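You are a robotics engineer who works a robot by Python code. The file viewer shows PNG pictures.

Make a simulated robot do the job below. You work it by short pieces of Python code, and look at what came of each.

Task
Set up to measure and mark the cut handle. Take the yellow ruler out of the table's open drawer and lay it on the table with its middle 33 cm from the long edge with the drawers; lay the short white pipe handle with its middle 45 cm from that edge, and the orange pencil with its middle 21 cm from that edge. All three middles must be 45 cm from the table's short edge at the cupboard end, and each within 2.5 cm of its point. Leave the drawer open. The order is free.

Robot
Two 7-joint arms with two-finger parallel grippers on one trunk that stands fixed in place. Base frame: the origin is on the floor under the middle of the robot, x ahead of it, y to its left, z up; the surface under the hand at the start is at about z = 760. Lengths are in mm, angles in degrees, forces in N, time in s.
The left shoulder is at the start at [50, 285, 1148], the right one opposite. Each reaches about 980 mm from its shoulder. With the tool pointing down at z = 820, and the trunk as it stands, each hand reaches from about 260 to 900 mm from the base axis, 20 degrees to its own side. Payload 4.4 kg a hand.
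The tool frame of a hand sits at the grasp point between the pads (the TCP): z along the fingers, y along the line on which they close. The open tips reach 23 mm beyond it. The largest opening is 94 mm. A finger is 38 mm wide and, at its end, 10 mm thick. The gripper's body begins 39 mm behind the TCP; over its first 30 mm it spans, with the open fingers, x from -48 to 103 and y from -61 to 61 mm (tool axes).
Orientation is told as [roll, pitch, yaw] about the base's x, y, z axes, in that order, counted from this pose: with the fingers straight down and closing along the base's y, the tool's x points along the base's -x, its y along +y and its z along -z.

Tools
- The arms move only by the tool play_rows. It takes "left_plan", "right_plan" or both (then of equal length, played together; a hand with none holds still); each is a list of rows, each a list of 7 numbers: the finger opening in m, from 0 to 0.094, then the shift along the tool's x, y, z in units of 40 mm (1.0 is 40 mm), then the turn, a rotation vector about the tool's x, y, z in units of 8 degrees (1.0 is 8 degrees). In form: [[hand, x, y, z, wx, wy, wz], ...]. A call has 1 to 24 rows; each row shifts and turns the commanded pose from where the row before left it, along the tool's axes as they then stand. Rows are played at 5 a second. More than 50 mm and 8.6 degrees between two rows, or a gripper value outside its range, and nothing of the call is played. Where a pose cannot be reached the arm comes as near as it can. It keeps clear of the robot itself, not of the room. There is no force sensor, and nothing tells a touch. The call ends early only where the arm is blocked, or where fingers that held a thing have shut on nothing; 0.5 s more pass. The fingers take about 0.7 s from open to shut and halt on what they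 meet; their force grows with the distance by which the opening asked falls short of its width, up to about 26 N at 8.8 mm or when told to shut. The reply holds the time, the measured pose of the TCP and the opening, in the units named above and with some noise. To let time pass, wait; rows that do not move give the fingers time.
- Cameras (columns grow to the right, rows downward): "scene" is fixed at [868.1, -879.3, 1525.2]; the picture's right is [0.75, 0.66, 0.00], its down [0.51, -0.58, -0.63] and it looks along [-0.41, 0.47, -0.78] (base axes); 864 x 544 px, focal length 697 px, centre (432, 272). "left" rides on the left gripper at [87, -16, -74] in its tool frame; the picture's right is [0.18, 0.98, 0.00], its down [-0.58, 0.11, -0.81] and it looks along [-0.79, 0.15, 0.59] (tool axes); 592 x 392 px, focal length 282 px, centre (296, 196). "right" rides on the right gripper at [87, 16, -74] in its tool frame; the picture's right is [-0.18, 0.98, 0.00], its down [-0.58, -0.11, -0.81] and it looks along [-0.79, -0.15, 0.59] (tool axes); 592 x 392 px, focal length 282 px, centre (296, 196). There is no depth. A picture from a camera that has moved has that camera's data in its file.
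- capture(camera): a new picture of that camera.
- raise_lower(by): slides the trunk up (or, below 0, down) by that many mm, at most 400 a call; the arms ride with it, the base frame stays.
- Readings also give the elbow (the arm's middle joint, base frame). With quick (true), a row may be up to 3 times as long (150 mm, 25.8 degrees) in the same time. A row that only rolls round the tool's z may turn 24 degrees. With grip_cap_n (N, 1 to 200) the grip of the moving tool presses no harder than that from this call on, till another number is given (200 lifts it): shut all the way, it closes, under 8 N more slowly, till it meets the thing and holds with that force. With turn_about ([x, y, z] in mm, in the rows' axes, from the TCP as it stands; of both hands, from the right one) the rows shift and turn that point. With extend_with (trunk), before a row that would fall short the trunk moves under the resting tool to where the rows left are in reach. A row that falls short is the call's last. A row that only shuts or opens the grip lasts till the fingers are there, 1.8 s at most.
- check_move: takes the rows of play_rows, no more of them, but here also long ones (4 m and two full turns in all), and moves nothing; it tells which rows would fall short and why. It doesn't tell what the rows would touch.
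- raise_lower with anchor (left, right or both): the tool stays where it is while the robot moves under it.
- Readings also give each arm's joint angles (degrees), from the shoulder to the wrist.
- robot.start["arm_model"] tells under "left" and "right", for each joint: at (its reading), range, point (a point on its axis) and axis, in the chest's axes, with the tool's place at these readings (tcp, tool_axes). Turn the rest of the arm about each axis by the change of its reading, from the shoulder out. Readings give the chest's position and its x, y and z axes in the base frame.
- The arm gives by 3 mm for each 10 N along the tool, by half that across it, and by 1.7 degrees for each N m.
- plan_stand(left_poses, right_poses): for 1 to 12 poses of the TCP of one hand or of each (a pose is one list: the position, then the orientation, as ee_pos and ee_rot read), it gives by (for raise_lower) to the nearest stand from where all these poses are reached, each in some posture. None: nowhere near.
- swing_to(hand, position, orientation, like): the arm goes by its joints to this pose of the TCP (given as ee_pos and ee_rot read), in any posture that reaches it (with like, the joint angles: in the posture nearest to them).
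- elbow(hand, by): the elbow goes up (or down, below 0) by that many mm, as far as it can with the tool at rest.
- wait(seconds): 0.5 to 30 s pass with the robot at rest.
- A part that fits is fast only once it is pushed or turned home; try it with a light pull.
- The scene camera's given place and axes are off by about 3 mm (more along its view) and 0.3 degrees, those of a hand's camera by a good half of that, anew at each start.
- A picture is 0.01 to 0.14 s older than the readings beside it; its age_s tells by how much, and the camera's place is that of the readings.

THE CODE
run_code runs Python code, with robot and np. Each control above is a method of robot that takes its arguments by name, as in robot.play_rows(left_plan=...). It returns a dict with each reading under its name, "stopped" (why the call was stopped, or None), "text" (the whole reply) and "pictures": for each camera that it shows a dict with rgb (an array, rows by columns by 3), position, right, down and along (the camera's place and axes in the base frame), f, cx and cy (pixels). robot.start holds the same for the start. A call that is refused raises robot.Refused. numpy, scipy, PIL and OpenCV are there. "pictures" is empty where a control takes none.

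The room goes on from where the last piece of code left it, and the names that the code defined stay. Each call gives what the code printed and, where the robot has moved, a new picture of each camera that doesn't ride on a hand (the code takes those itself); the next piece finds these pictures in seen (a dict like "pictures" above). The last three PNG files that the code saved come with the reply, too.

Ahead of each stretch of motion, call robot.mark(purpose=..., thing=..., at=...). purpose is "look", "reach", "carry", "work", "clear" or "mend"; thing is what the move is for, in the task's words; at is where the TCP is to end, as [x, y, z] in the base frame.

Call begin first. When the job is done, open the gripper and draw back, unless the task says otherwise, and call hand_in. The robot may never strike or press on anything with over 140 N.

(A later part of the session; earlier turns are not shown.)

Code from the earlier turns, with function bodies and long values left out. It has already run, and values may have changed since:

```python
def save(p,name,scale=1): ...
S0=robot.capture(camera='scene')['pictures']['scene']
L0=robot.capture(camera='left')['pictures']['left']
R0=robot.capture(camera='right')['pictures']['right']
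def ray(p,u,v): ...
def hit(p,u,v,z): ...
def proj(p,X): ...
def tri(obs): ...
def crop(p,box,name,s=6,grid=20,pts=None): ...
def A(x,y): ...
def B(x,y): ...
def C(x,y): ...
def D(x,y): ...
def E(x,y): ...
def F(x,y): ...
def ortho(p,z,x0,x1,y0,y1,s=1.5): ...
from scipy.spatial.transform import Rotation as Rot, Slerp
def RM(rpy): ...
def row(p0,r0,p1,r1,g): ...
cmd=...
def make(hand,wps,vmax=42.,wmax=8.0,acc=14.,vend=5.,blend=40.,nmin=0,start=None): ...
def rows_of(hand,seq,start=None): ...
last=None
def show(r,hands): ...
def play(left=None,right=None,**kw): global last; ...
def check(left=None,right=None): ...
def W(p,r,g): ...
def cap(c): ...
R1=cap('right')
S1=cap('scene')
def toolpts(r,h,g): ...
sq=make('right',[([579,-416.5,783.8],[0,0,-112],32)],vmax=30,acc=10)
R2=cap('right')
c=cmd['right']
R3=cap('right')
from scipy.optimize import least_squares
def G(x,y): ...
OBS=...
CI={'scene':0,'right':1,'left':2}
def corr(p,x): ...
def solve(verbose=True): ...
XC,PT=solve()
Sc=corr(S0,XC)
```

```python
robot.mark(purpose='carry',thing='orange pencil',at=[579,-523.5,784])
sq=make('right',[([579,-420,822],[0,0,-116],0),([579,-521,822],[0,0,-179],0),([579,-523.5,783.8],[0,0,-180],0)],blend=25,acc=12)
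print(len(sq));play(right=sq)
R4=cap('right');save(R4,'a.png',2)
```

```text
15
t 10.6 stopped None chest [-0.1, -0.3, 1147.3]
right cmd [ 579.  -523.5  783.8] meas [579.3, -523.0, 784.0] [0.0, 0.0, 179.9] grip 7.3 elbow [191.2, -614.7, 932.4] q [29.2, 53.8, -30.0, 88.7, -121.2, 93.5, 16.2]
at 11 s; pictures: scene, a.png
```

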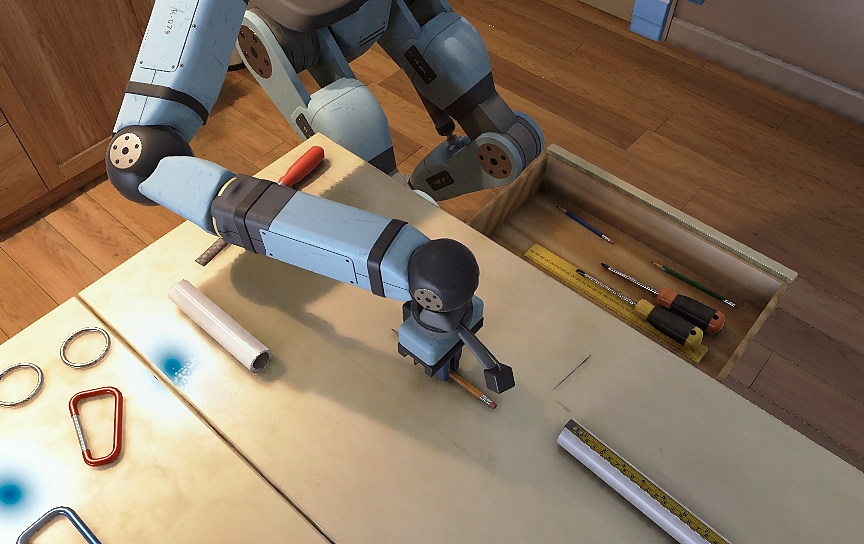

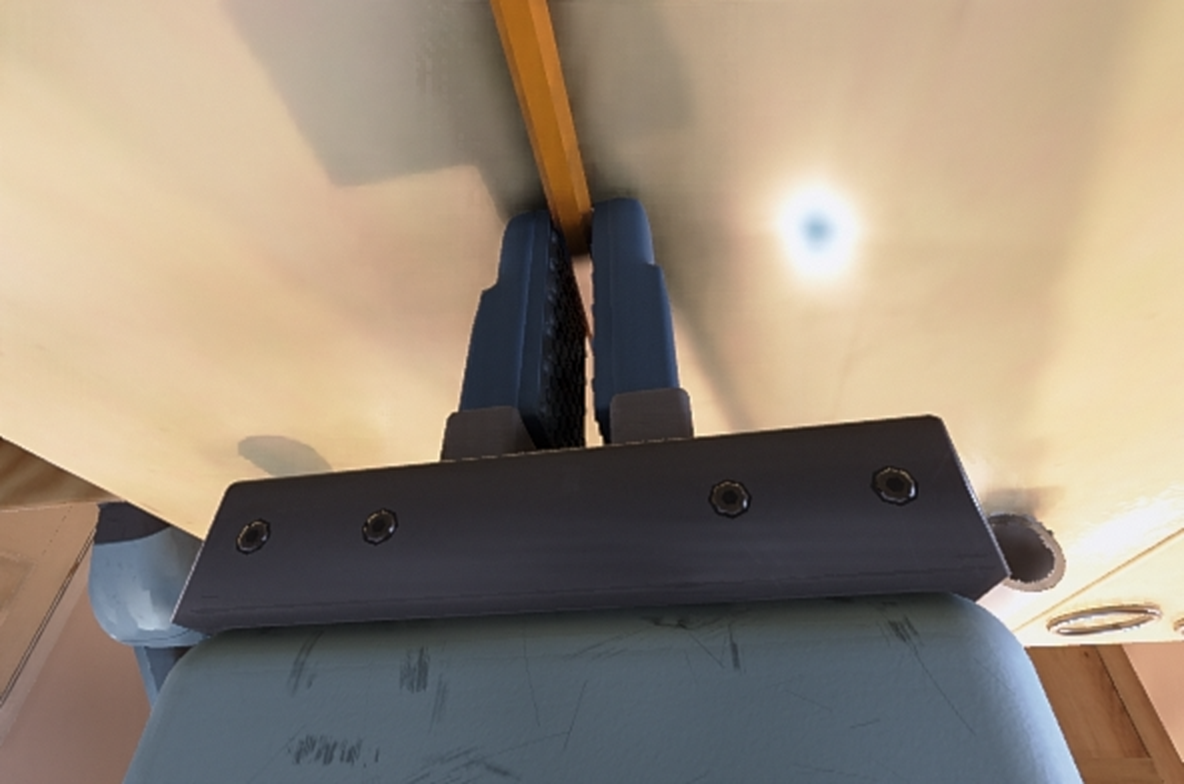

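```python
robot.mark(purpose='clear',thing='orange pencil',at=[579,-523.5,783])
play(right=[W([579,-523.5,782.8],[0,0,-180],0),W([579,-523.5,782.8],[0,0,-180],26)])
robot.mark(purpose='reach',thing='short white pipe handle',at=[325,-671.5,788])
sq=make('right',[([575,-526,862],[0,0,-180],34),([325,-671.5,860],[0,0,-180],62)],blend=45)
print(len(sq));play(right=sq)
R5=cap('right');R5['cam']='right';S5=cap('scene');S5['cam']='scene';save(R5,'a.png',2)
ortho(corr(R5,XC),776.7,100,400,-800,-580,4).save('b.png')
```

```text
t 11.3 stopped None chest [-0.1, -0.3, 1147.2]
right cmd [ 579.  -523.5  782.8] meas [579.6, -524.7, 783.3] [0.0, 0.1, 179.9] grip 26.3 elbow [190.5, -615.6, 931.5] q [29.2, 53.8, -30.0, 88.7, -121.2, 93.4, 16.2]
13
t 14.9 stopped None chest [-0.1, -0.3, 1147.3]
right cmd [ 325.  -671.5  860. ] meas [325.4, -672.5, 861.8] [0.2, -0.1, -180.0] grip 62.9 elbow [52.8, -671.5, 1312.6] q [4.2, 115.2, -48.0, 112.3, -76.9, 42.6, 4.5]
at 15 s; pictures: scene, a.png, b.png
```

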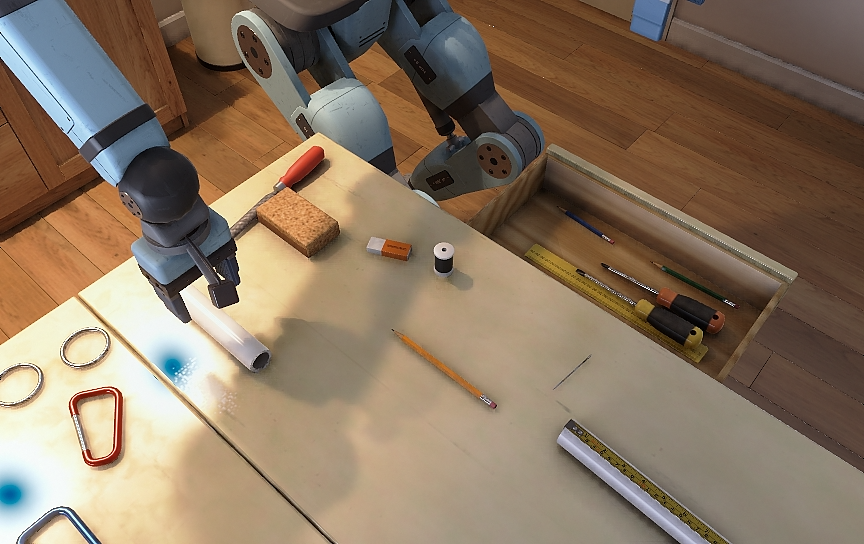

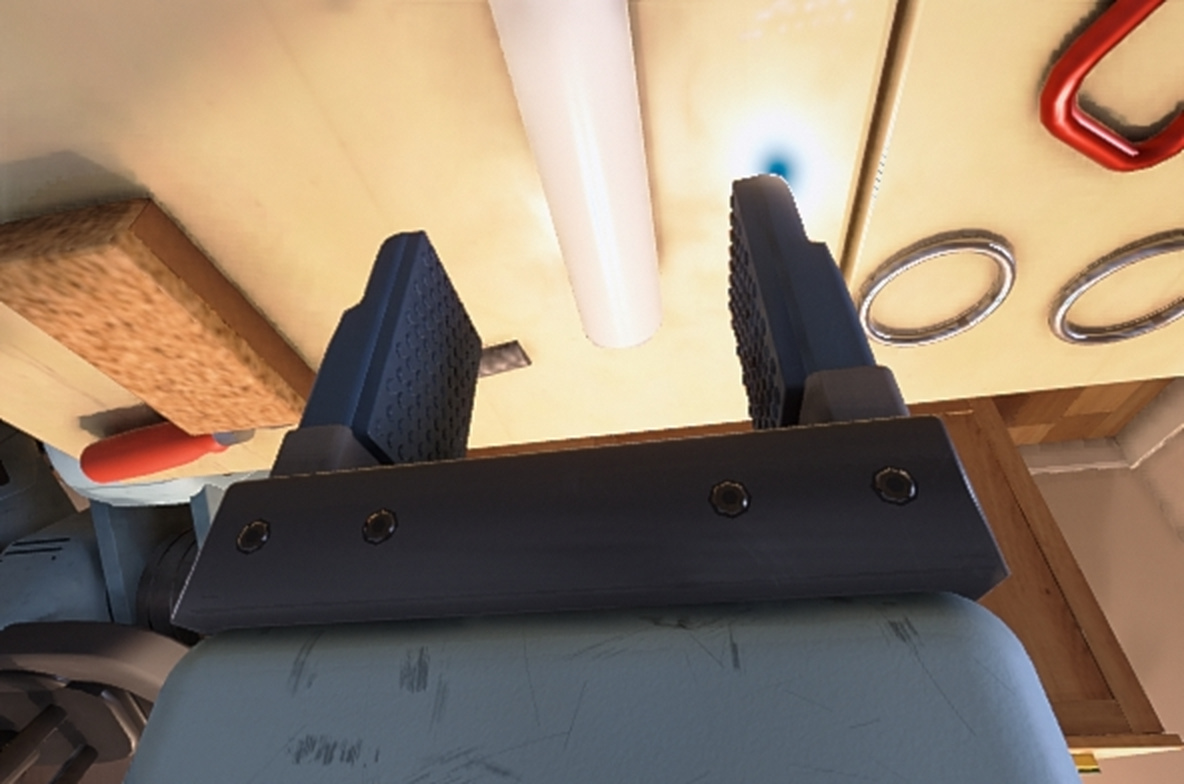

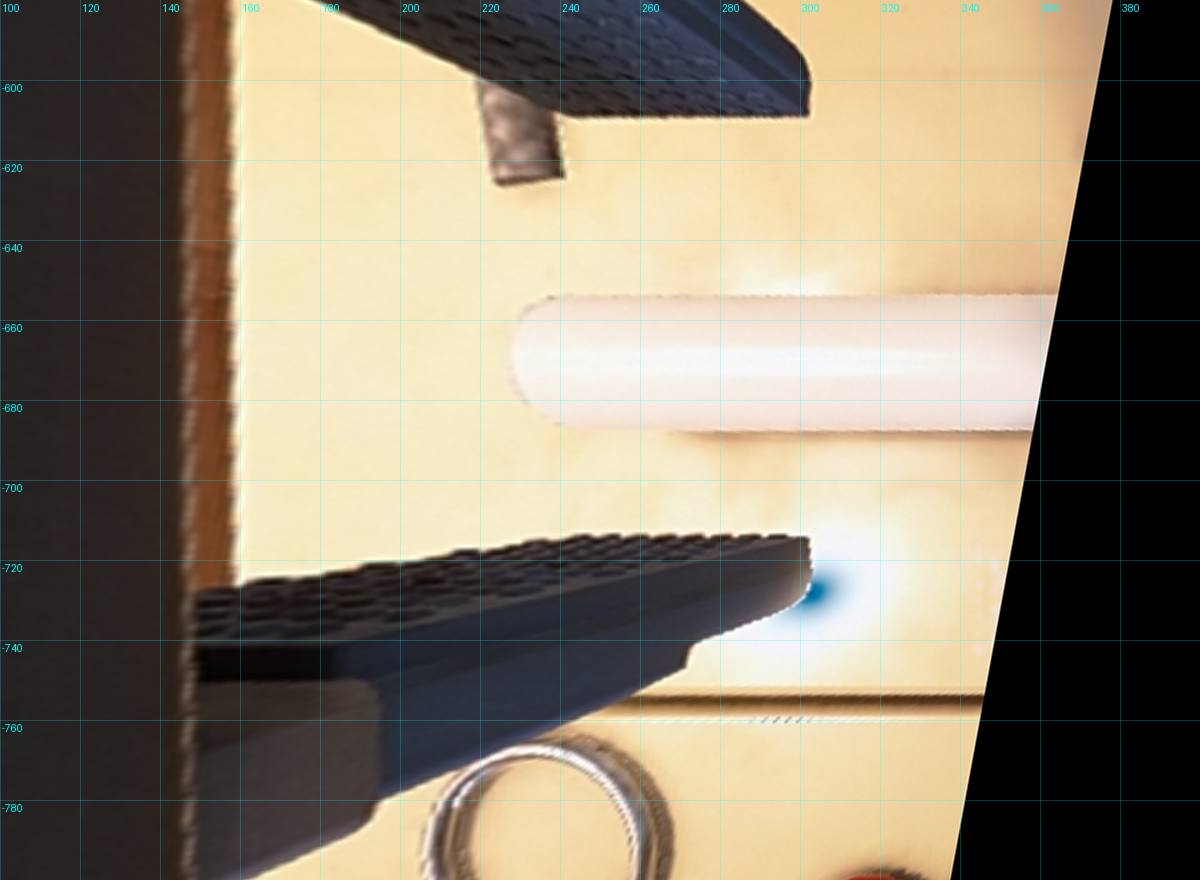

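```python
OBS['f1']=([E(675,705),(R5,266,182.5)],None);OBS['f2']=([E(720,730),(R5,258.5,170)],None)
OBS['blk']=([E(1241,688),(R5,75.5,98.5)],None)
XC,PT=solve()
Sc=corr(S0,XC);Rc=corr(R5,XC)
print('corner',hit(Sc,*E(1293,61)[1:],760),'short',hit(Sc,*E(91,869)[1:],760),'R5 edge',hit(Rc,240,224,760),hit(Rc,370,211,760),hit(Rc,500,197.5,760),hit(Rc,585,188.5,760))
print('seam',hit(Sc,333,543,760),hit(Rc,453,0,760),hit(Rc,425,135,760),'pipe',hit(Sc,*E(1003,1203)[1:],776.7),hit(Sc,*E(592,848)[1:],776.7),hit(Rc,311,174,793.4))
print('pencil',hit(Sc,391,329.5,763.6),hit(Sc,496,407.5,763.6))
ortho(corr(S5,XC),776.7,200,700,-800,-480,3).save('a.png')
```

```text
ptip [ 547.3 -495.8  763.7] [ 0.3  0.1 -1.1  0.3 -0.3 -0.3  0.1]
pend [ 611.7 -335.9  763.2] [-0.  -0.6 -0.3  0.6 -0.6]
spool [ 478.5 -401.   802.4] [-0.3 -0.1  0.5 -0.5 -0.1 -1.1  0.4  0.8]
ntip [ 704.  -458.   760.6] [-0.4  0.3  0.6  0.5  0.1 -0.1  0.1]
neye [ 711.9 -385.   760.5] [ 0.2  0.2  2.3 -0.7 -0.7  0.1  0. ]
rc1 [ 502.3 -222.5  649.4] [ 0.1 -0.3 -0.2  0.  -0.1]
rc2 [ 502.9 -189.6  649.7] [ 0.3  0.4 -0.  -0.4  0.3]
rc3 [ 813.9 -222.1  649.4] [ 0.1 -0.3 -0.3  0.1 -0.1]
btip [480.8 -97.2 651.5] [-0.2  0.2  0.2  0.1]
bend [ 599.4 -105.   651. ] [-0.4  0.4  0.4  0.3]
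yh [ 786.1 -204.8  681.9] [-0.  0.  0.  0.]
oh [ 797.8 -155.5  678. ] [-0.5  0.1  0.3  0.6]
gtip [ 665.9 -100.2  651.2] [ 0.5 -0.1 -0.2 -0.4]
gend [814.6 -90.4 650. ] [-0.2  0.1  0.2  0.3]
fco [857.5 -43.5 724.9] [ 0.3 -0.1 -0.2 -0.4]
rivet [ 717.7 -291.2  669.1] [-0.1  0.1  0.1 -0.1]
er1 [ 386.6 -419.6  771.3] [ 1.1 -0.6 -0.3 -0.4  0.4  0. ]
er2 [ 396.1 -439.6  771.2] [-1.  -0.2 -0.4  0.7 -0.4 -0.8]
f1 [ 206.1 -620.7  762. ] [ 0.1 -0.1  0.1 -0. ]
f2 [ 214.5 -614.7  751.9] [ 0. -0.  0. -0.]
blk [ 323.  -512.7  762.5] [ 0.3  1.  -0.1  0.4]
[[0.76, 1.1, 6.11, -0.27, 0.33, 0.12], [0.49, 0.6, -2.44, -0.0, 0.09, -0.14], [-1.92, -0.15, -6.98, 0.05, -0.16, -0.07]] 649.4686253596898
corner [ 132.5 -314.2  760. ] short [ 132.1 -760.1  760. ] R5 edge [ 131.2 -567.1  760. ] [ 131.7 -723.6  760. ] [ 133.1 -860.3  760. ] [ 134.2 -940.5  760. ]
seam [ 632.6 -763.8  760. ] [ 338.4 -762.1  760. ] [ 239.9 -764.8  760. ] pipe [ 410.7 -671.2  776.7] [ 242.7 -671.   776.7] [ 247.1 -670.1  793.4]
pencil [ 494.4 -525.1  763.6] [ 666.7 -524.7  763.6]
at 15 s; pictures: a.png
```

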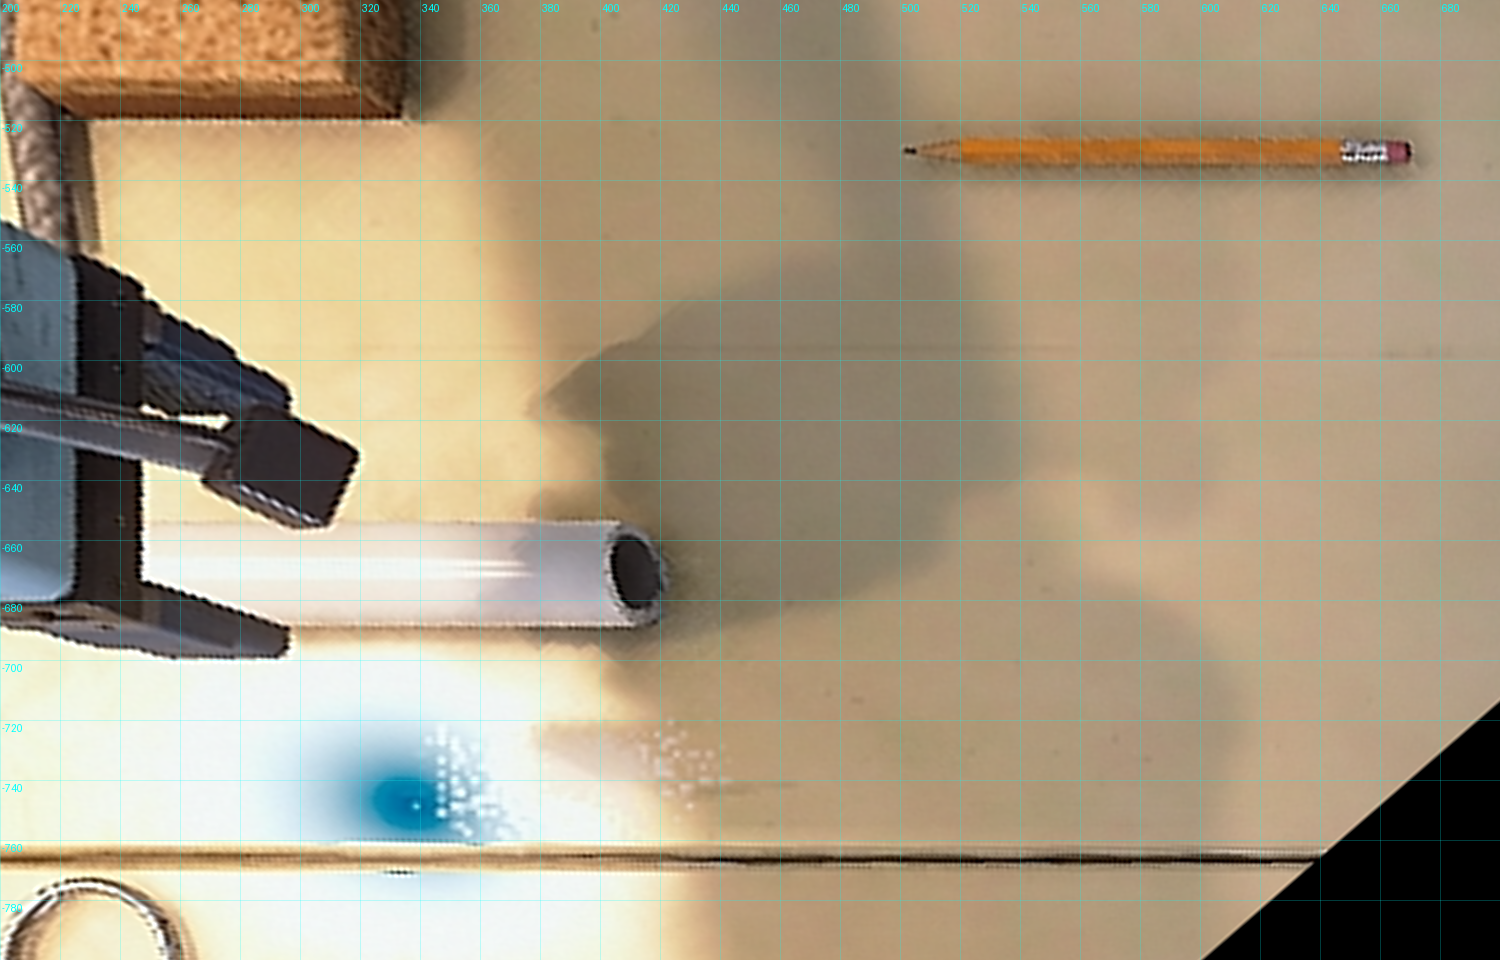

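```python
robot.mark(purpose='reach',thing='short white pipe handle',at=[327.5,-670.7,788])
play(right=make('right',[([327.5,-670.5,788],[0,0,-180],62)],vmax=30,acc=10))
c=cmd['right'];play(right=[(c['p'],c['R'],0)],grip_cap_n=15)
R6=cap('right');save(R6,'a.png',2)
```

```text
t 16.4 stopped None chest [-0.1, -0.4, 1147.3]
right cmd [ 327.5 -670.5  788. ] meas [326.9, -670.1, 789.4] [0.2, -0.1, 180.0] grip 62.9 elbow [68.8, -692.2, 1253.3] q [-1.0, 106.5, -46.3, 108.1, -85.9, 40.8, 9.4]
t 18.3 stopped None chest [-0.1, -0.3, 1147.3]
right cmd [ 327.5 -670.5  788. ] meas [326.4, -669.6, 789.5] [0.2, -0.1, 180.0] grip 33.1 elbow [67.3, -691.6, 1255.7] q [-1.0, 106.6, -46.3, 108.2, -85.9, 40.7, 9.5]
at 18 s; pictures: scene, a.png
```

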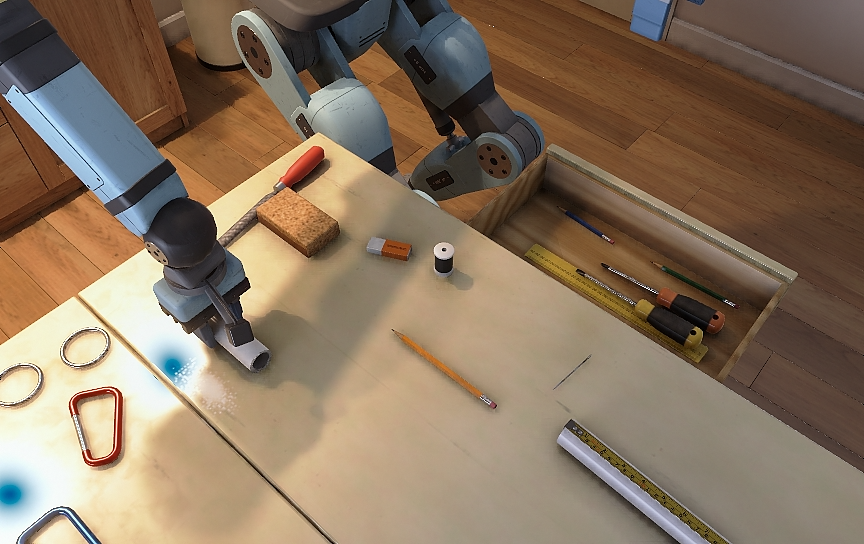

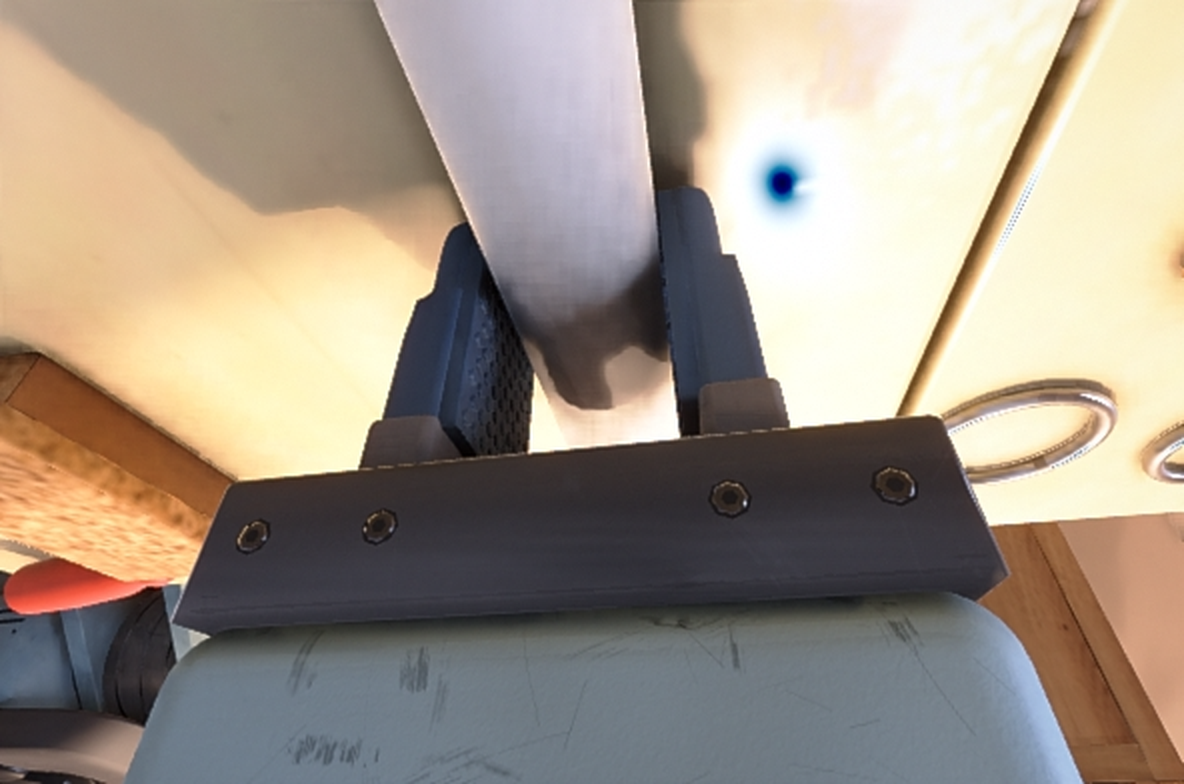

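```python
robot.mark(purpose='carry',thing='short white pipe handle',at=[580,-764,789])
sq=make('right',[([332,-672,828],[0,0,-180],0),([578,-764,828],[0,0,-180],0),([580,-764,789],[0,0,-180],0)],blend=30,acc=12)
print(len(sq));play(right=sq)
R7=cap('right');save(R7,'a.png',2)
```

```text
13
t 21.3 stopped None chest [-0.1, -0.4, 1147.3]
right cmd [ 580. -764.  789.] meas [579.9, -763.4, 789.9] [0.1, 0.1, 179.9] grip 33.1 elbow [198.2, -638.8, 979.6] q [37.0, 59.1, -28.0, 56.9, -117.4, 87.2, -15.4]
at 21 s; pictures: scene, a.png
```

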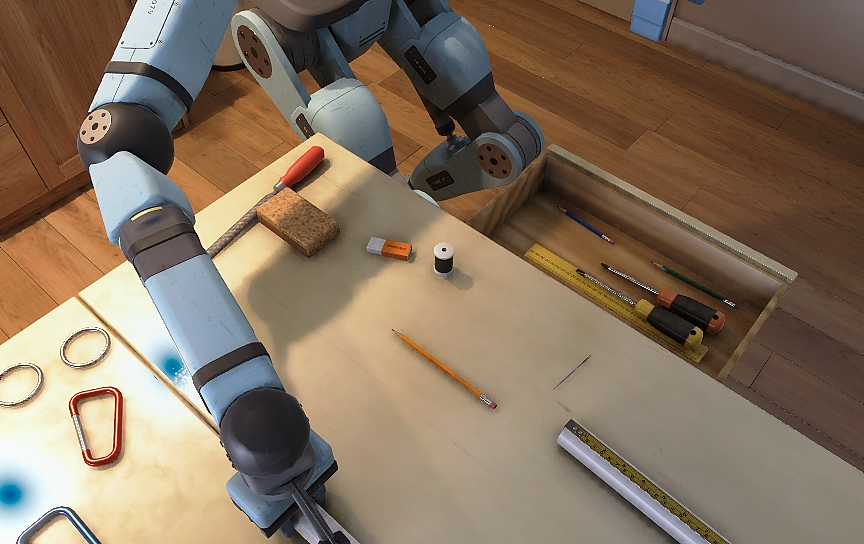

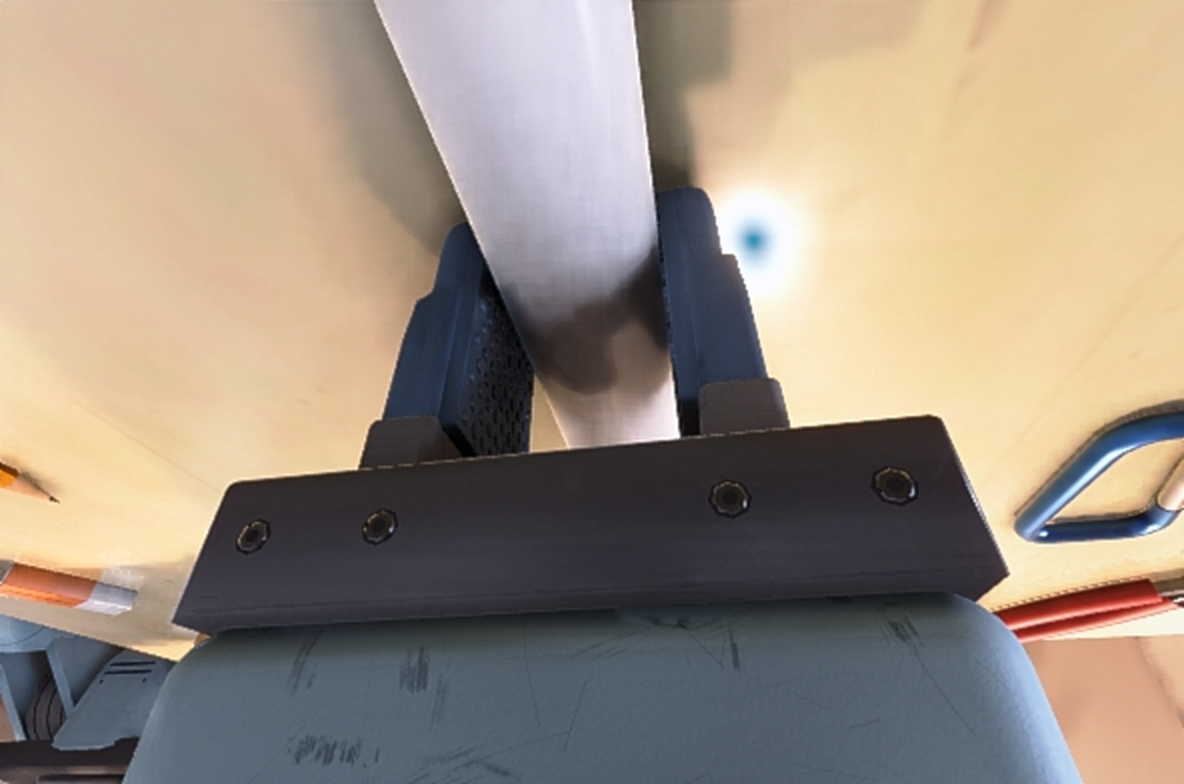

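```python
robot.mark(purpose='clear',thing='short white pipe handle',at=[580,-764,788])
play(right=[W([580,-764,788.2],[0,0,-180],0),W([580,-764,788.2],[0,0,-180],44)])
R8=cap('right');save(R8,'a.png',2)
R8b=cap('right');save(R8b,'b.png',2)
for p,r in [([670,-205,675],[0,0,0]),([670,-205,675],[0,-10,0]),([670,-205,678],[-10,-10,0]),([670,-205,678],[-15,-10,0]),([670,-205,678],[-15,-15,0]),([670,-205,678],[-20,-10,0]),([670,-205,678],[-20,-5,0]),([670,-205,678],[-25,0,0]),([700,-205,680],[-10,-10,0]),([700,-205,680],[-20,-15,0]),([700,-205,680],[0,-15,0]),([670,-205,678],[-10,0,0])]:
    print(p,r,check(left=[W(p,r,30)]))
```

```text
t 22.0 stopped None chest [-0.1, -0.3, 1147.3]
right cmd [ 580.  -764.   788.2] meas [579.9, -763.4, 790.1] [0.1, 0.1, 179.9] grip 44.2 elbow [198.2, -638.8, 979.6] q [37.1, 59.1, -28.0, 56.9, -117.4, 87.2, -15.4]
[670, -205, 675] [0, 0, 0] left hand would fall short: row 1 (row 1: joint 2 at its end (1 is at the shoulder); short by 68.0 mm and 0.0 degrees; the last pose is in reach with the trunk moved by -200.0 mm; with extend_with the robot looks for a place from which the rows are in reach)
[670, -205, 675] [0, -10, 0] left hand would fall short: row 1 (row 1: the arm would meet the robot's body; short by 42.0 mm and 1.0 degrees; the last pose is in reach with the trunk moved by -100.0 mm; with extend_with the robot looks for a place from which the rows are in reach)
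[670, -205, 678] [-10, -10, 0] left hand would fall short: row 1 (row 1: the arm would meet the robot's body; short by 7.0 mm and 0.0 degrees; the last pose is in reach with the trunk moved by -50.0 mm; with extend_with the robot looks for a place from which the rows are in reach)
[670, -205, 678] [-15, -10, 0] every row is in reach
[670, -205, 678] [-15, -15, 0] every row is in reach
[670, -205, 678] [-20, -10, 0] every row is in reach
[670, -205, 678] [-20, -5, 0] every row is in reach
[670, -205, 678] [-25, 0, 0] every row is in reach
[700, -205, 680] [-10, -10, 0] left hand would fall short: row 1 (row 1: the arm would meet the robot's body; short by 39.0 mm and 1.0 degrees; the last pose is in reach with the trunk moved by -100.0 mm; with extend_with the robot looks for a place from which the rows are in reach)
[700, -205, 680] [-20, -15, 0] left hand would fall short: row 1 (row 1: the arm would meet the robot's body; short by 3.0 mm and 0.0 degrees; the last pose is in reach with the trunk moved by -50.0 mm; with extend_with the robot looks for a place from which the rows are in reach)
[700, -205, 680] [0, -15, 0] left hand would fall short: row 1 (row 1: joint 2 at its end (1 is at the shoulder); short by 56.0 mm and 2.0 degrees; the last pose is in reach with the trunk moved by -150.0 mm; with extend_with the robot looks for a place from which the rows are in reach)
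[670, -205, 678] [-10, 0, 0] left hand would fall short: row 1 (row 1: the arm would meet the robot's body; short by 37.0 mm and 1.0 degrees; the last pose is in reach with the trunk moved by -100.0 mm; with extend_with the robot looks for a place from which the rows are in reach)
at 22 s; pictures: scene, a.png, b.png
```

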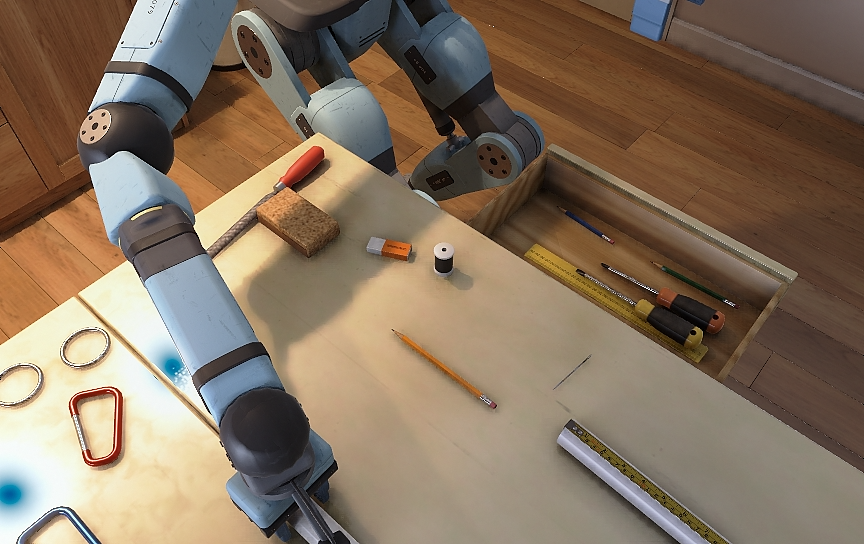

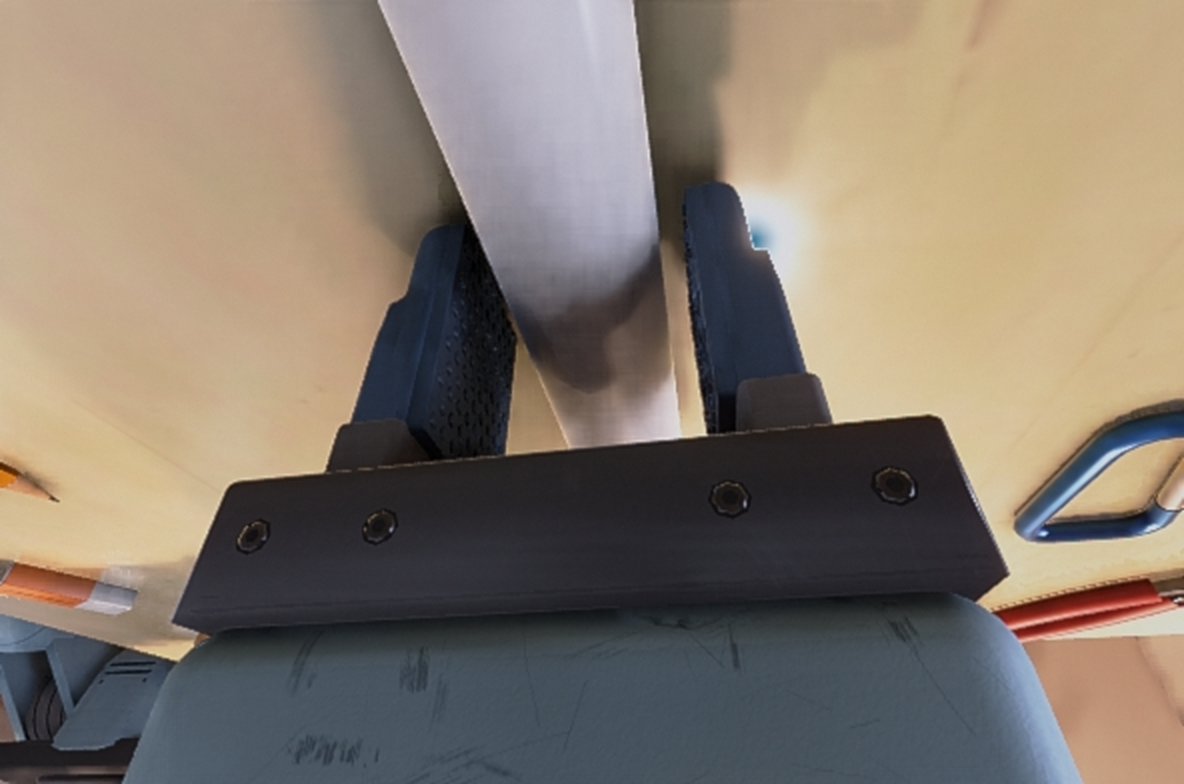

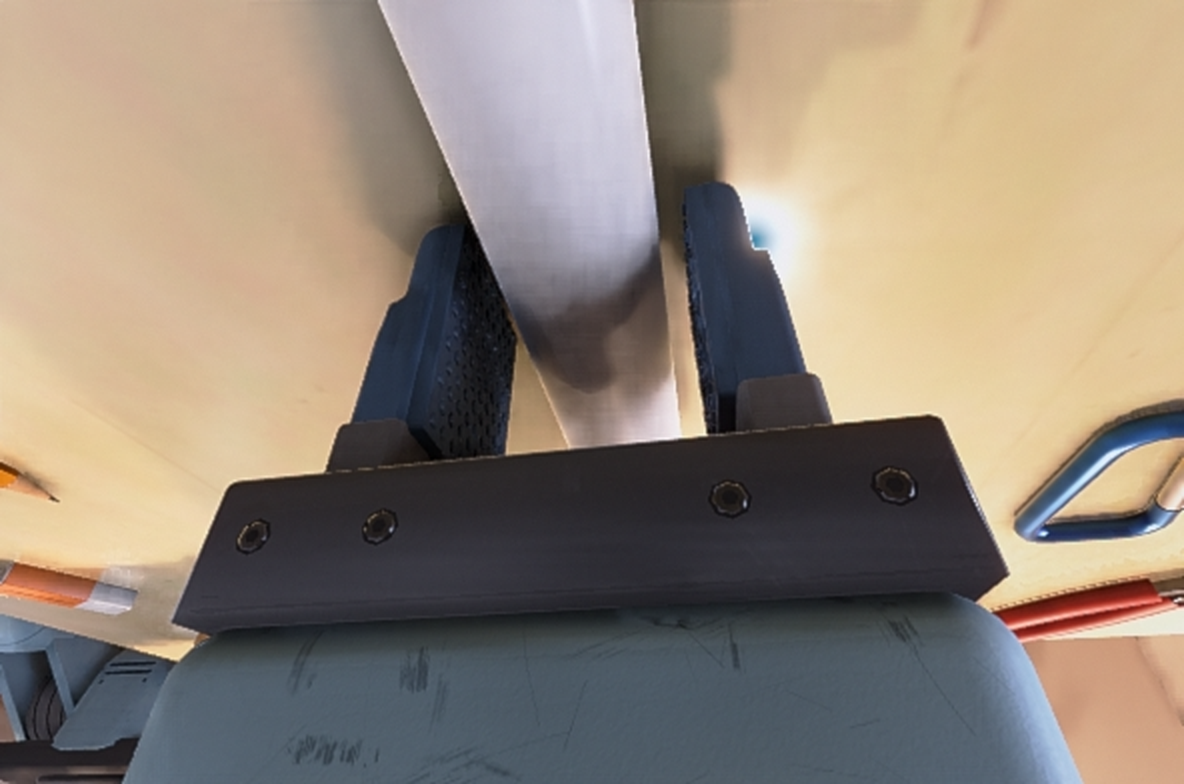

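```python
AM=robot.start['arm_model']
def fk(h,q,cz=1147.3):
    m=AM[h];Rm=np.eye(3);t=np.zeros(3);pts=[];ax=[]
    for i in range(7):
        p=np.array(m['point'][i]);a=np.array(m['axis'][i]);a=a/np.linalg.norm(a)
        pts.append(Rm@p+t);ax.append(Rm@a)
        Ri=Rot.from_rotvec(a*np.radians(q[i]-m['at'][i])).as_matrix()
        t=t+Rm@(p-Ri@p);Rm=Rm@Ri
    o=np.array([0,0,cz])
    return Rm@np.array(m['tcp'])+t+o,Rm@np.array(m['tool_axes']).T,np.array(pts)+o,np.array(ax)
def ik(h,q,p,R_,cz=1147.3,it=30):
    q=np.array(q,float);rg=np.array(AM[h]['range'])
    for _ in range(it):
        x,Rm,pts,ax=fk(h,q,cz)
        e=np.r_[(p-x)/1000,0.3*Rot.from_matrix(R_@Rm.T).as_rotvec()]
        if np.linalg.norm(e)<1e-5:break
        J=np.vstack([np.cross(ax,(x-pts)/1000).T,0.3*ax.T])
        dq=np.degrees(J.T@np.linalg.solve(J@J.T+1e-5*np.eye(6),e));dq*=min(1,3/np.abs(dq).max())
        q=np.clip(q+dq,rg[:,0],rg[:,1])
    return q,np.linalg.norm(e)*1000
def sim(h,q,seq,cz=1147.3):
    out=[]
    for p,R_,g in seq:
        q,e=ik(h,q,p,R_,cz);out.append((q,e))
    return out
def St(p,r,g=30): return dict(p=np.array(p,float),R=RM(r),g=g)
q=[29.2,53.8,-30,88.7,-121.2,93.4,16.2]
o=sim('right',q,make('right',[([575,-526,862],[0,0,-180],34),([325,-671.5,860],[0,0,-180],62)],start=St([579,-523.5,783],[0,0,-180])))
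print(o[-1],fk('right',o[-1][0])[2][3])
o=sim('right',[37.4,72.8,-23.2,140.2,-87,110.3,-120.4],make('right',[([573,-416,860],[0,0,-112],34)],start=St([352,-370.5,1032],[0,0,0])))
print(o[-1],fk('right',o[-1][0])[2][3])
o=sim('right',[-1,106.5,-46.3,108.1,-85.9,40.8,9.4],make('right',[([332,-672,828],[0,0,-180],0),([578,-764,828],[0,0,-180],0),([580,-764,789],[0,0,-180],0)],start=St([327,-670.5,788],[0,0,-180])))
print(o[-1],fk('right',o[-1][0])[2][3])
qr=last['right_joint angles']
o=sim('right',qr,make('right',[([580,-764,880],[0,0,-180],50),([658,-206,860],[0,0,-180],50),([658,-206,670],[0,0,-180],50)]))
for q,e in o[::3]+o[-1:]: print(q,round(e,1),fk('right',q)[2][3],fk('right',q)[2][5])
Sc=corr(S0,XC)
def hity(p,u,v,y):
    o,d=ray(p,u,v);return o+d*(y-o[1])/d[1]
print('shaft',hity(Sc,*A(458,484)[1:],-205),hity(Sc,*A(812,688)[1:],-205))
Lc=corr(L0,XC);print(hit(Lc,*D(582,0)[1:],665),hit(Lc,*D(582,98)[1:],665),hit(Lc,*D(577,440)[1:],665))
```

```text
(array([  4.4, 115.3, -48.3, 112.2, -76.5,  42.5,   4. ]), np.float64(2.023705019937106e-05)) [  50.4 -671.3 1313.5]
(array([  35.6,   49.3,  -32.4,  100.8, -120.5,  105. ,  -37.8]), np.float64(1.2281723716033985e-06)) [ 228.1 -596.5  928. ]
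(array([  37.4,   59. ,  -28.3,   56.7, -117.3,   87.2,  -15.5]), np.float64(1.640271571968548e-05)) [ 200.3 -640.1  979.5]
[  37.5   59.3  -28.    57.2 -117.3   87.9  -15.3] 0.0 [ 199.5 -641.4  981.5] [ 580.1 -763.9  957.9]
[  40.2   62.6  -26.7   66.5 -115.7   96.2   -9.5] 0.0 [ 193.7 -653.7 1005. ] [ 583.8 -737.4 1039.7]
[  38.3   58.6  -27.9   80.4 -116.6   99.4    5.7] 0.0 [ 204.7 -638.6  980.3] [ 600.6 -617.  1036.7]
[  40.4   50.8  -31.5   88.3 -120.1  103.3   18.4] 0.0 [ 240.5 -603.8  949.9] [ 617.4 -496.5 1032.4]
[  43.9   40.5  -36.4   91.1 -124.6  106.9   28.9] 0.0 [ 288.5 -548.6  922.7] [ 634.3 -376.  1028.1]
[  47.7   28.7  -41.7   88.7 -129.1  108.9   37.3] 0.0 [ 337.4 -475.   906.2] [ 651.1 -255.5 1023.8]
[  44.6   23.   -46.4   81.3 -134.6  100.4   37.5] 0.0 [ 335.4 -436.   877.9] [ 658.  -205.9  936. ]
[  41.1   21.2  -48.7   73.4 -137.6   91.1   34.7] 0.0 [ 321.2 -422.5  856.8] [ 658.  -205.9  850.1]
[  40.6   20.6  -49.1   71.4 -138.2   89.1   34. ] 0.0 [ 319.1 -418.3  853. ] [ 658.  -205.9  832. ]
shaft [ 589.4 -205.   663.6] [ 694.8 -205.   667.7]
[ 671.8 -199.5  665. ] [ 694.6 -199.7  665. ] [ 792.  -202.4  665. ]
at 22 s; pictures: none, as the robot has not moved
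```

```python
print('knee',hit(Sc,345,110,450),hit(Sc,310,110,450),hit(Sc,310,110,550),hit(Sc,256,55,650))
robot.mark(purpose='clear',thing='short white pipe handle',at=[580,-760,885])
play(right=make('right',[([580,-762,885],[0,0,-180],54)]))
R9=cap('right');R9['cam']='right'
robot.mark(purpose='reach',thing='yellow screwdriver lying on the ruler',at=[672,-200,680])
sq=make('left',[([668,-180,900],[-18,0,0],26)]);print(len(sq),check(left=sq))
play(left=sq)
L1=cap('left');L1['cam']='left'
r=robot.raise_lower(by=-110,anchor='right');last=r
cmd['left']['p']=cmd['left']['p']+[0,0,-110];show(r,['left','right']);print(r['text'])
L2=cap('left');L2['cam']='left'
save(R9,'a.png',2);save(L1,'b.png',2);save(L2,'c.png',2)
```

```text
knee [-179.    13.6  450. ] [-242.5  -42.   450. ] [-138.8 -120.   550. ] [-257.4 -147.7  650. ]
t 23.6 stopped None chest [-0.1, -0.3, 1147.2]
right cmd [ 580. -762.  885.] meas [578.5, -762.4, 887.2] [0.0, 0.0, 179.9] grip 53.3 elbow [193.8, -657.7, 1015.2] q [42.0, 63.6, -27.6, 63.4, -115.2, 96.1, -12.5]
9 every row is in reach
t 25.8 stopped None chest [-0.1, -0.3, 1147.3]
left cmd [ 668. -180.  900.] meas [667.7, -179.7, 899.8] [-17.7, 0.0, -0.3] grip 27.5 elbow [450.5, 206.8, 1057.4] q [77.0, -8.0, -81.8, 53.2, -97.2, 74.8, -121.2]
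t 27.9 stopped None chest [-0.2, -0.6, 1038.8]
left cmd [ 668. -180.  790.] meas [669.2, -179.8, 789.5] [-17.7, 0.0, -0.2] grip 27.5 elbow [452.9, 209.7, 947.6] q [76.6, -8.0, -81.1, 53.2, -98.1, 75.2, -121.3]
right cmd [ 580. -762.  885.] meas [579.7, -761.7, 888.1] [0.0, 0.0, 180.0] grip 53.3 elbow [209.2, -660.7, 935.2] q [51.7, 64.8, -26.4, 65.2, -116.8, 107.5, -12.5]
clock: 27.9
left_ee_pos: [669.2, -179.8, 789.5]
left_ee_rot: [-17.7, 0.0, -0.2]
left_grip_width: 27.5
left_joint angles: [76.6, -8.0, -81.1, 53.2, -98.1, 75.2, -121.3]
left_elbow: [452.9, 209.7, 947.6]
right_ee_pos: [579.7, -761.7, 888.1]
right_ee_rot: [0.0, 0.0, 180.0]
right_grip_width: 53.3
right_joint angles: [51.7, 64.8, -26.4, 65.2, -116.8, 107.5, -12.5]
right_elbow: [209.2, -660.7, 935.2]
trunk travel left (down, up): [-117.0, 446.0]
chest position: [-0.2, -0.6, 1038.8]
chest axes: [[1.0, 0.0, 0.0001], [0.0, 1.0, -0.0001], [-0.0001, 0.0001, 1.0]]
at 28 s; pictures: scene, a.png, b.png, c.png
```

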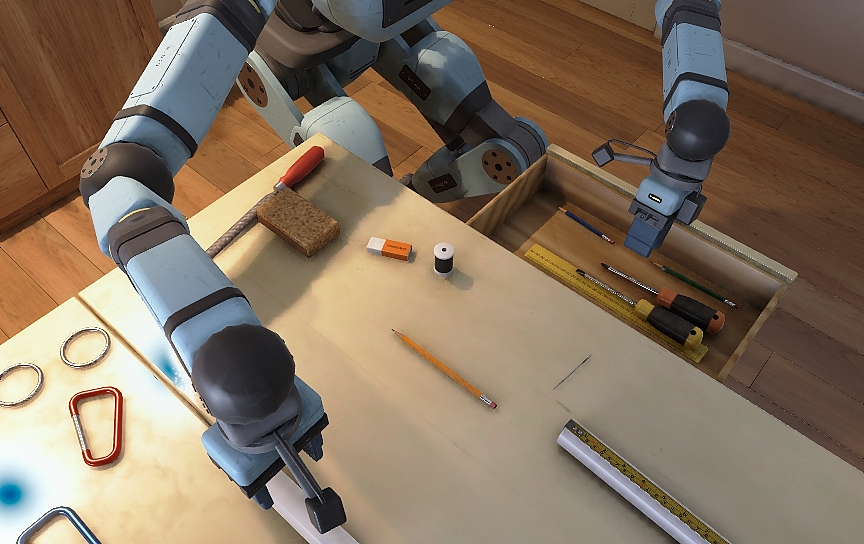

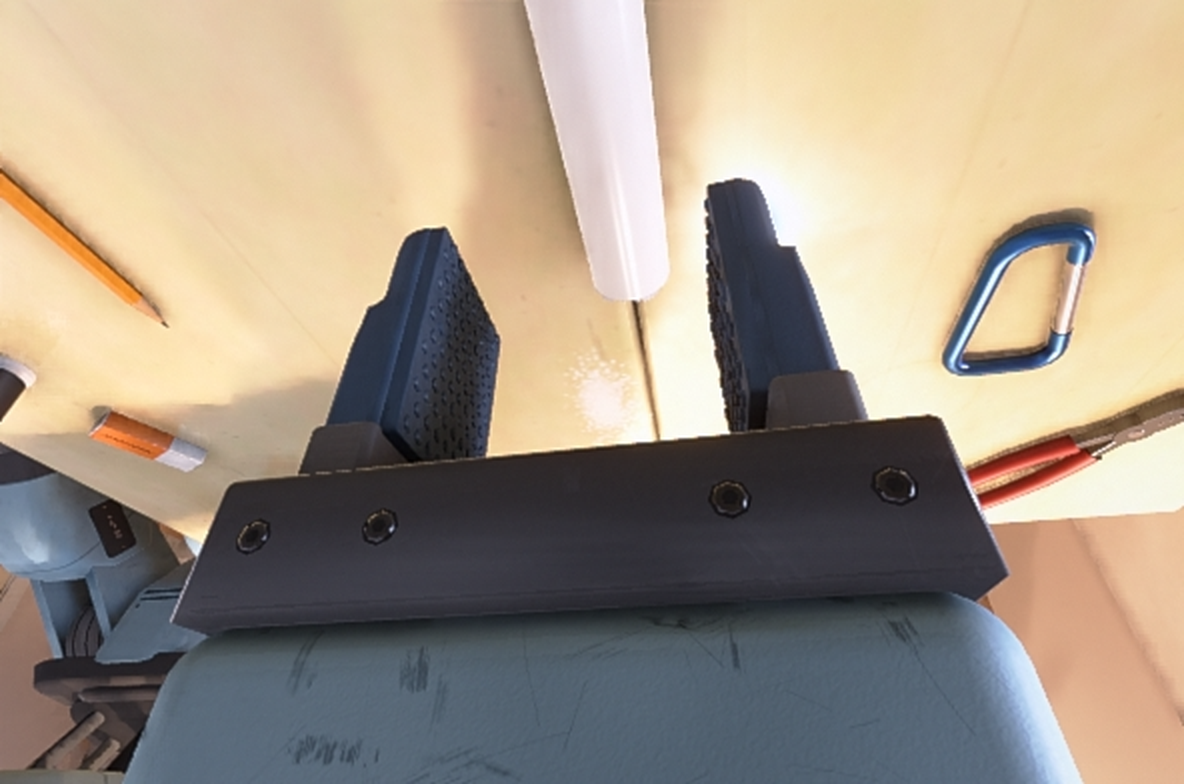

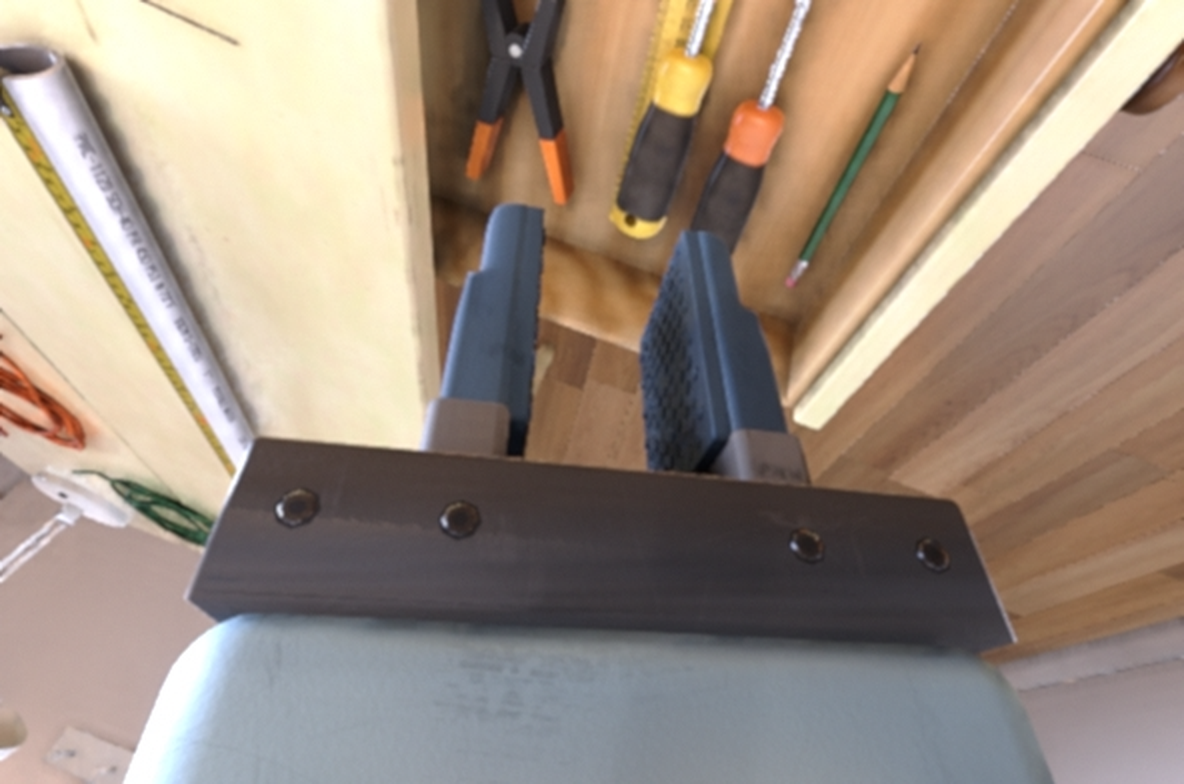

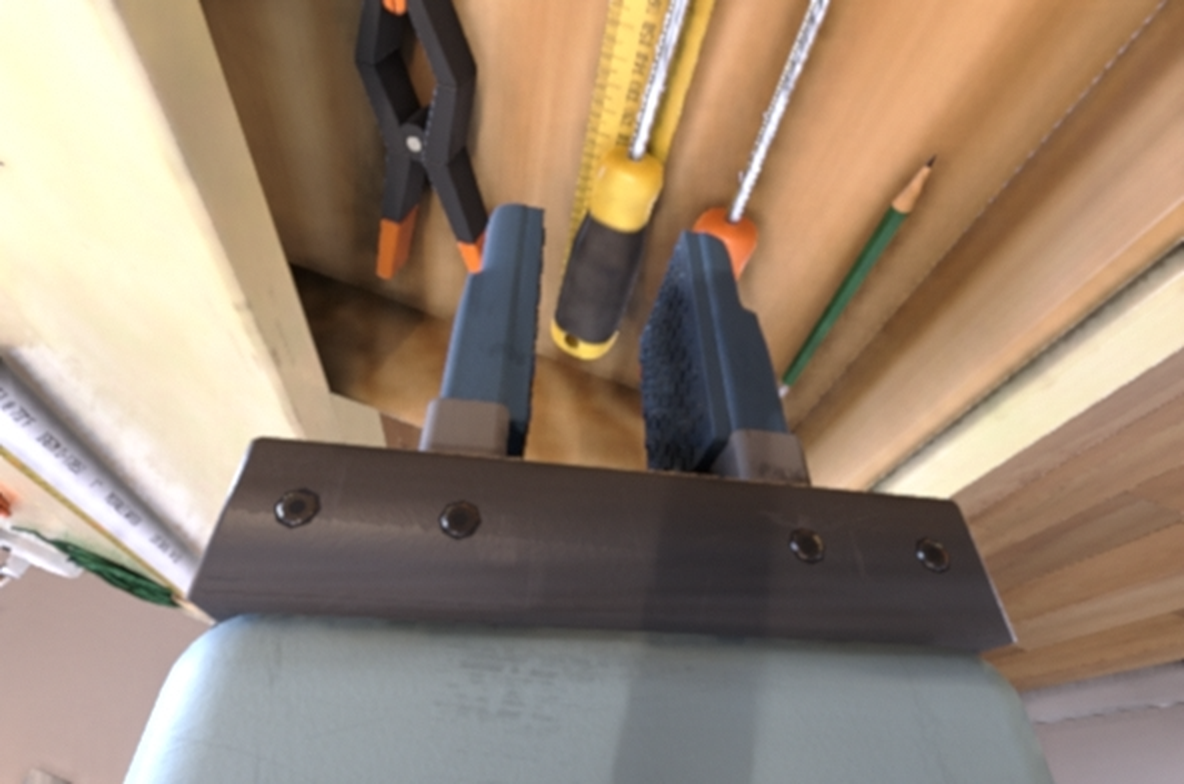

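```python
OBS['rivet'][0].extend([(L1,257.7,25.2),(L2,207,72.2)])
OBS['yh'][0].extend([(L1,315,109.7),(L2,286,170.7)])
OBS['gtip'][0].extend([(L1,459.7,22),(L2,467.7,77.5)])
OBS['gend'][0].extend([(L1,394.5,143.3)])
OBS['fco'][0].extend([(L1,409.5,215)])
OBS['neye'][0].extend([(L1,119.5,22)])
OBS['ycol']=([A(814,689),D(582,100),(L1,345.7,27.5),(L2,318.3,78.5)],None)
OBS['ocol']=([A(948,618),D(750,183),(L1,382,53.5),(L2,367,110)],None)
OBS['ptip2']=([(S5,391,329.5),(R9,84.5,163.5)],763.6)
XC,PT=solve()
Sc=corr(S0,XC);Lc=corr(L2,XC)
ortho(Lc,665,620,860,-300,-80,5).save('a.png')
ortho(corr(L1,XC),665,620,860,-300,-80,5).save('b.png')
crop(L2,(220,0,440,200),'c.png',6,pts=toolpts(last,'left',27.5))
```

```text
ptip [ 547.5 -495.6  763.8] [ 0.1  0.  -1.3  0.3 -0.3 -0.5  0.2]
pend [ 611.8 -335.4  763.3] [-0.1 -0.4 -0.2  0.5 -0.5]
spool [ 478.7 -400.8  802.3] [-0.3  0.1  0.4 -0.5 -0.3 -1.4  0.4  1. ]
ntip [ 704.  -457.   760.4] [-0.4  0.1  0.9  0.2 -0.2  0.2 -0.1]
neye [ 711.8 -385.1  761. ] [-0.6  0.5  1.8 -0.6 -2.7 -0.1  0.8  0.3  0.7]
rc1 [ 502.5 -222.1  649.9] [ 0.1 -0.4 -0.2  0.1 -0.2]
rc2 [ 503.  -189.2  650.2] [ 0.2  0.4  0.  -0.3  0.2]
rc3 [ 814.  -221.2  649.9] [ 0.1 -0.2 -0.2  0.1 -0.1]
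btip [480.8 -96.9 652. ] [-0.2  0.2  0.2  0.1]
bend [ 599.4 -104.5  651.7] [-0.4  0.4  0.5  0.3]
yh [ 786.1 -204.9  683.7] [-0.2 -0.1 -0.4  0.3  1.4  1.3 -0.5 -0.9]
oh [ 797.8 -155.6  679.7] [-0.6  0.1  0.3  0.7]
gtip [665.4 -99.7 652.3] [ 0.  -0.4  0.5 -2.5  0.4  0.8 -0.7 -0.2]
gend [814.8 -92.5 654.1] [-0.3  0.2 -1.1  1.2  1.  -0.1]
fco [857.2 -45.5 728.5] [ 0.1 -0.1 -0.8  0.5  0.5 -0.4]
rivet [ 718.2 -290.6  670.5] [ 0.   0.8 -0.3  0.4  1.5  0.7 -0.3 -1.6]
er1 [ 386.9 -419.5  771.2] [ 0.9 -0.5 -0.5 -0.2  0.2 -0.1]
er2 [ 396.5 -439.5  771.1] [-1.1 -0.2 -0.6  0.9 -0.5 -1. ]
f1 [ 210.1 -622.   765.3] [ 0.1 -0.1  0.1 -0. ]
f2 [ 219.3 -616.4  756.2] [-0.1  0.1 -0.1  0. ]
blk [ 322.5 -511.9  761.3] [ 0.2  0.6 -0.   0.3]
ycol [ 695.7 -199.5  663.8] [ 1.7 -0.   0.  -1.2  1.   0.5 -1.1 -0.3]
ocol [ 709.1 -155.1  661.2] [ 1.2 -0.1 -0.1 -1.6  1.5  0.4 -1.2 -0.2]
ptip2 [ 495.3 -524.5  763.7] [0.7 0.  0.4 0.1 0.1]
[[0.25, 1.53, 6.4, -0.24, 0.39, -0.01], [0.01, 0.3, -2.34, -0.05, 0.19, -0.09], [-1.44, -0.47, -4.49, -0.01, -0.35, 0.1]] 649.9794115854062
at 28 s; pictures: a.png, b.png, c.png
```

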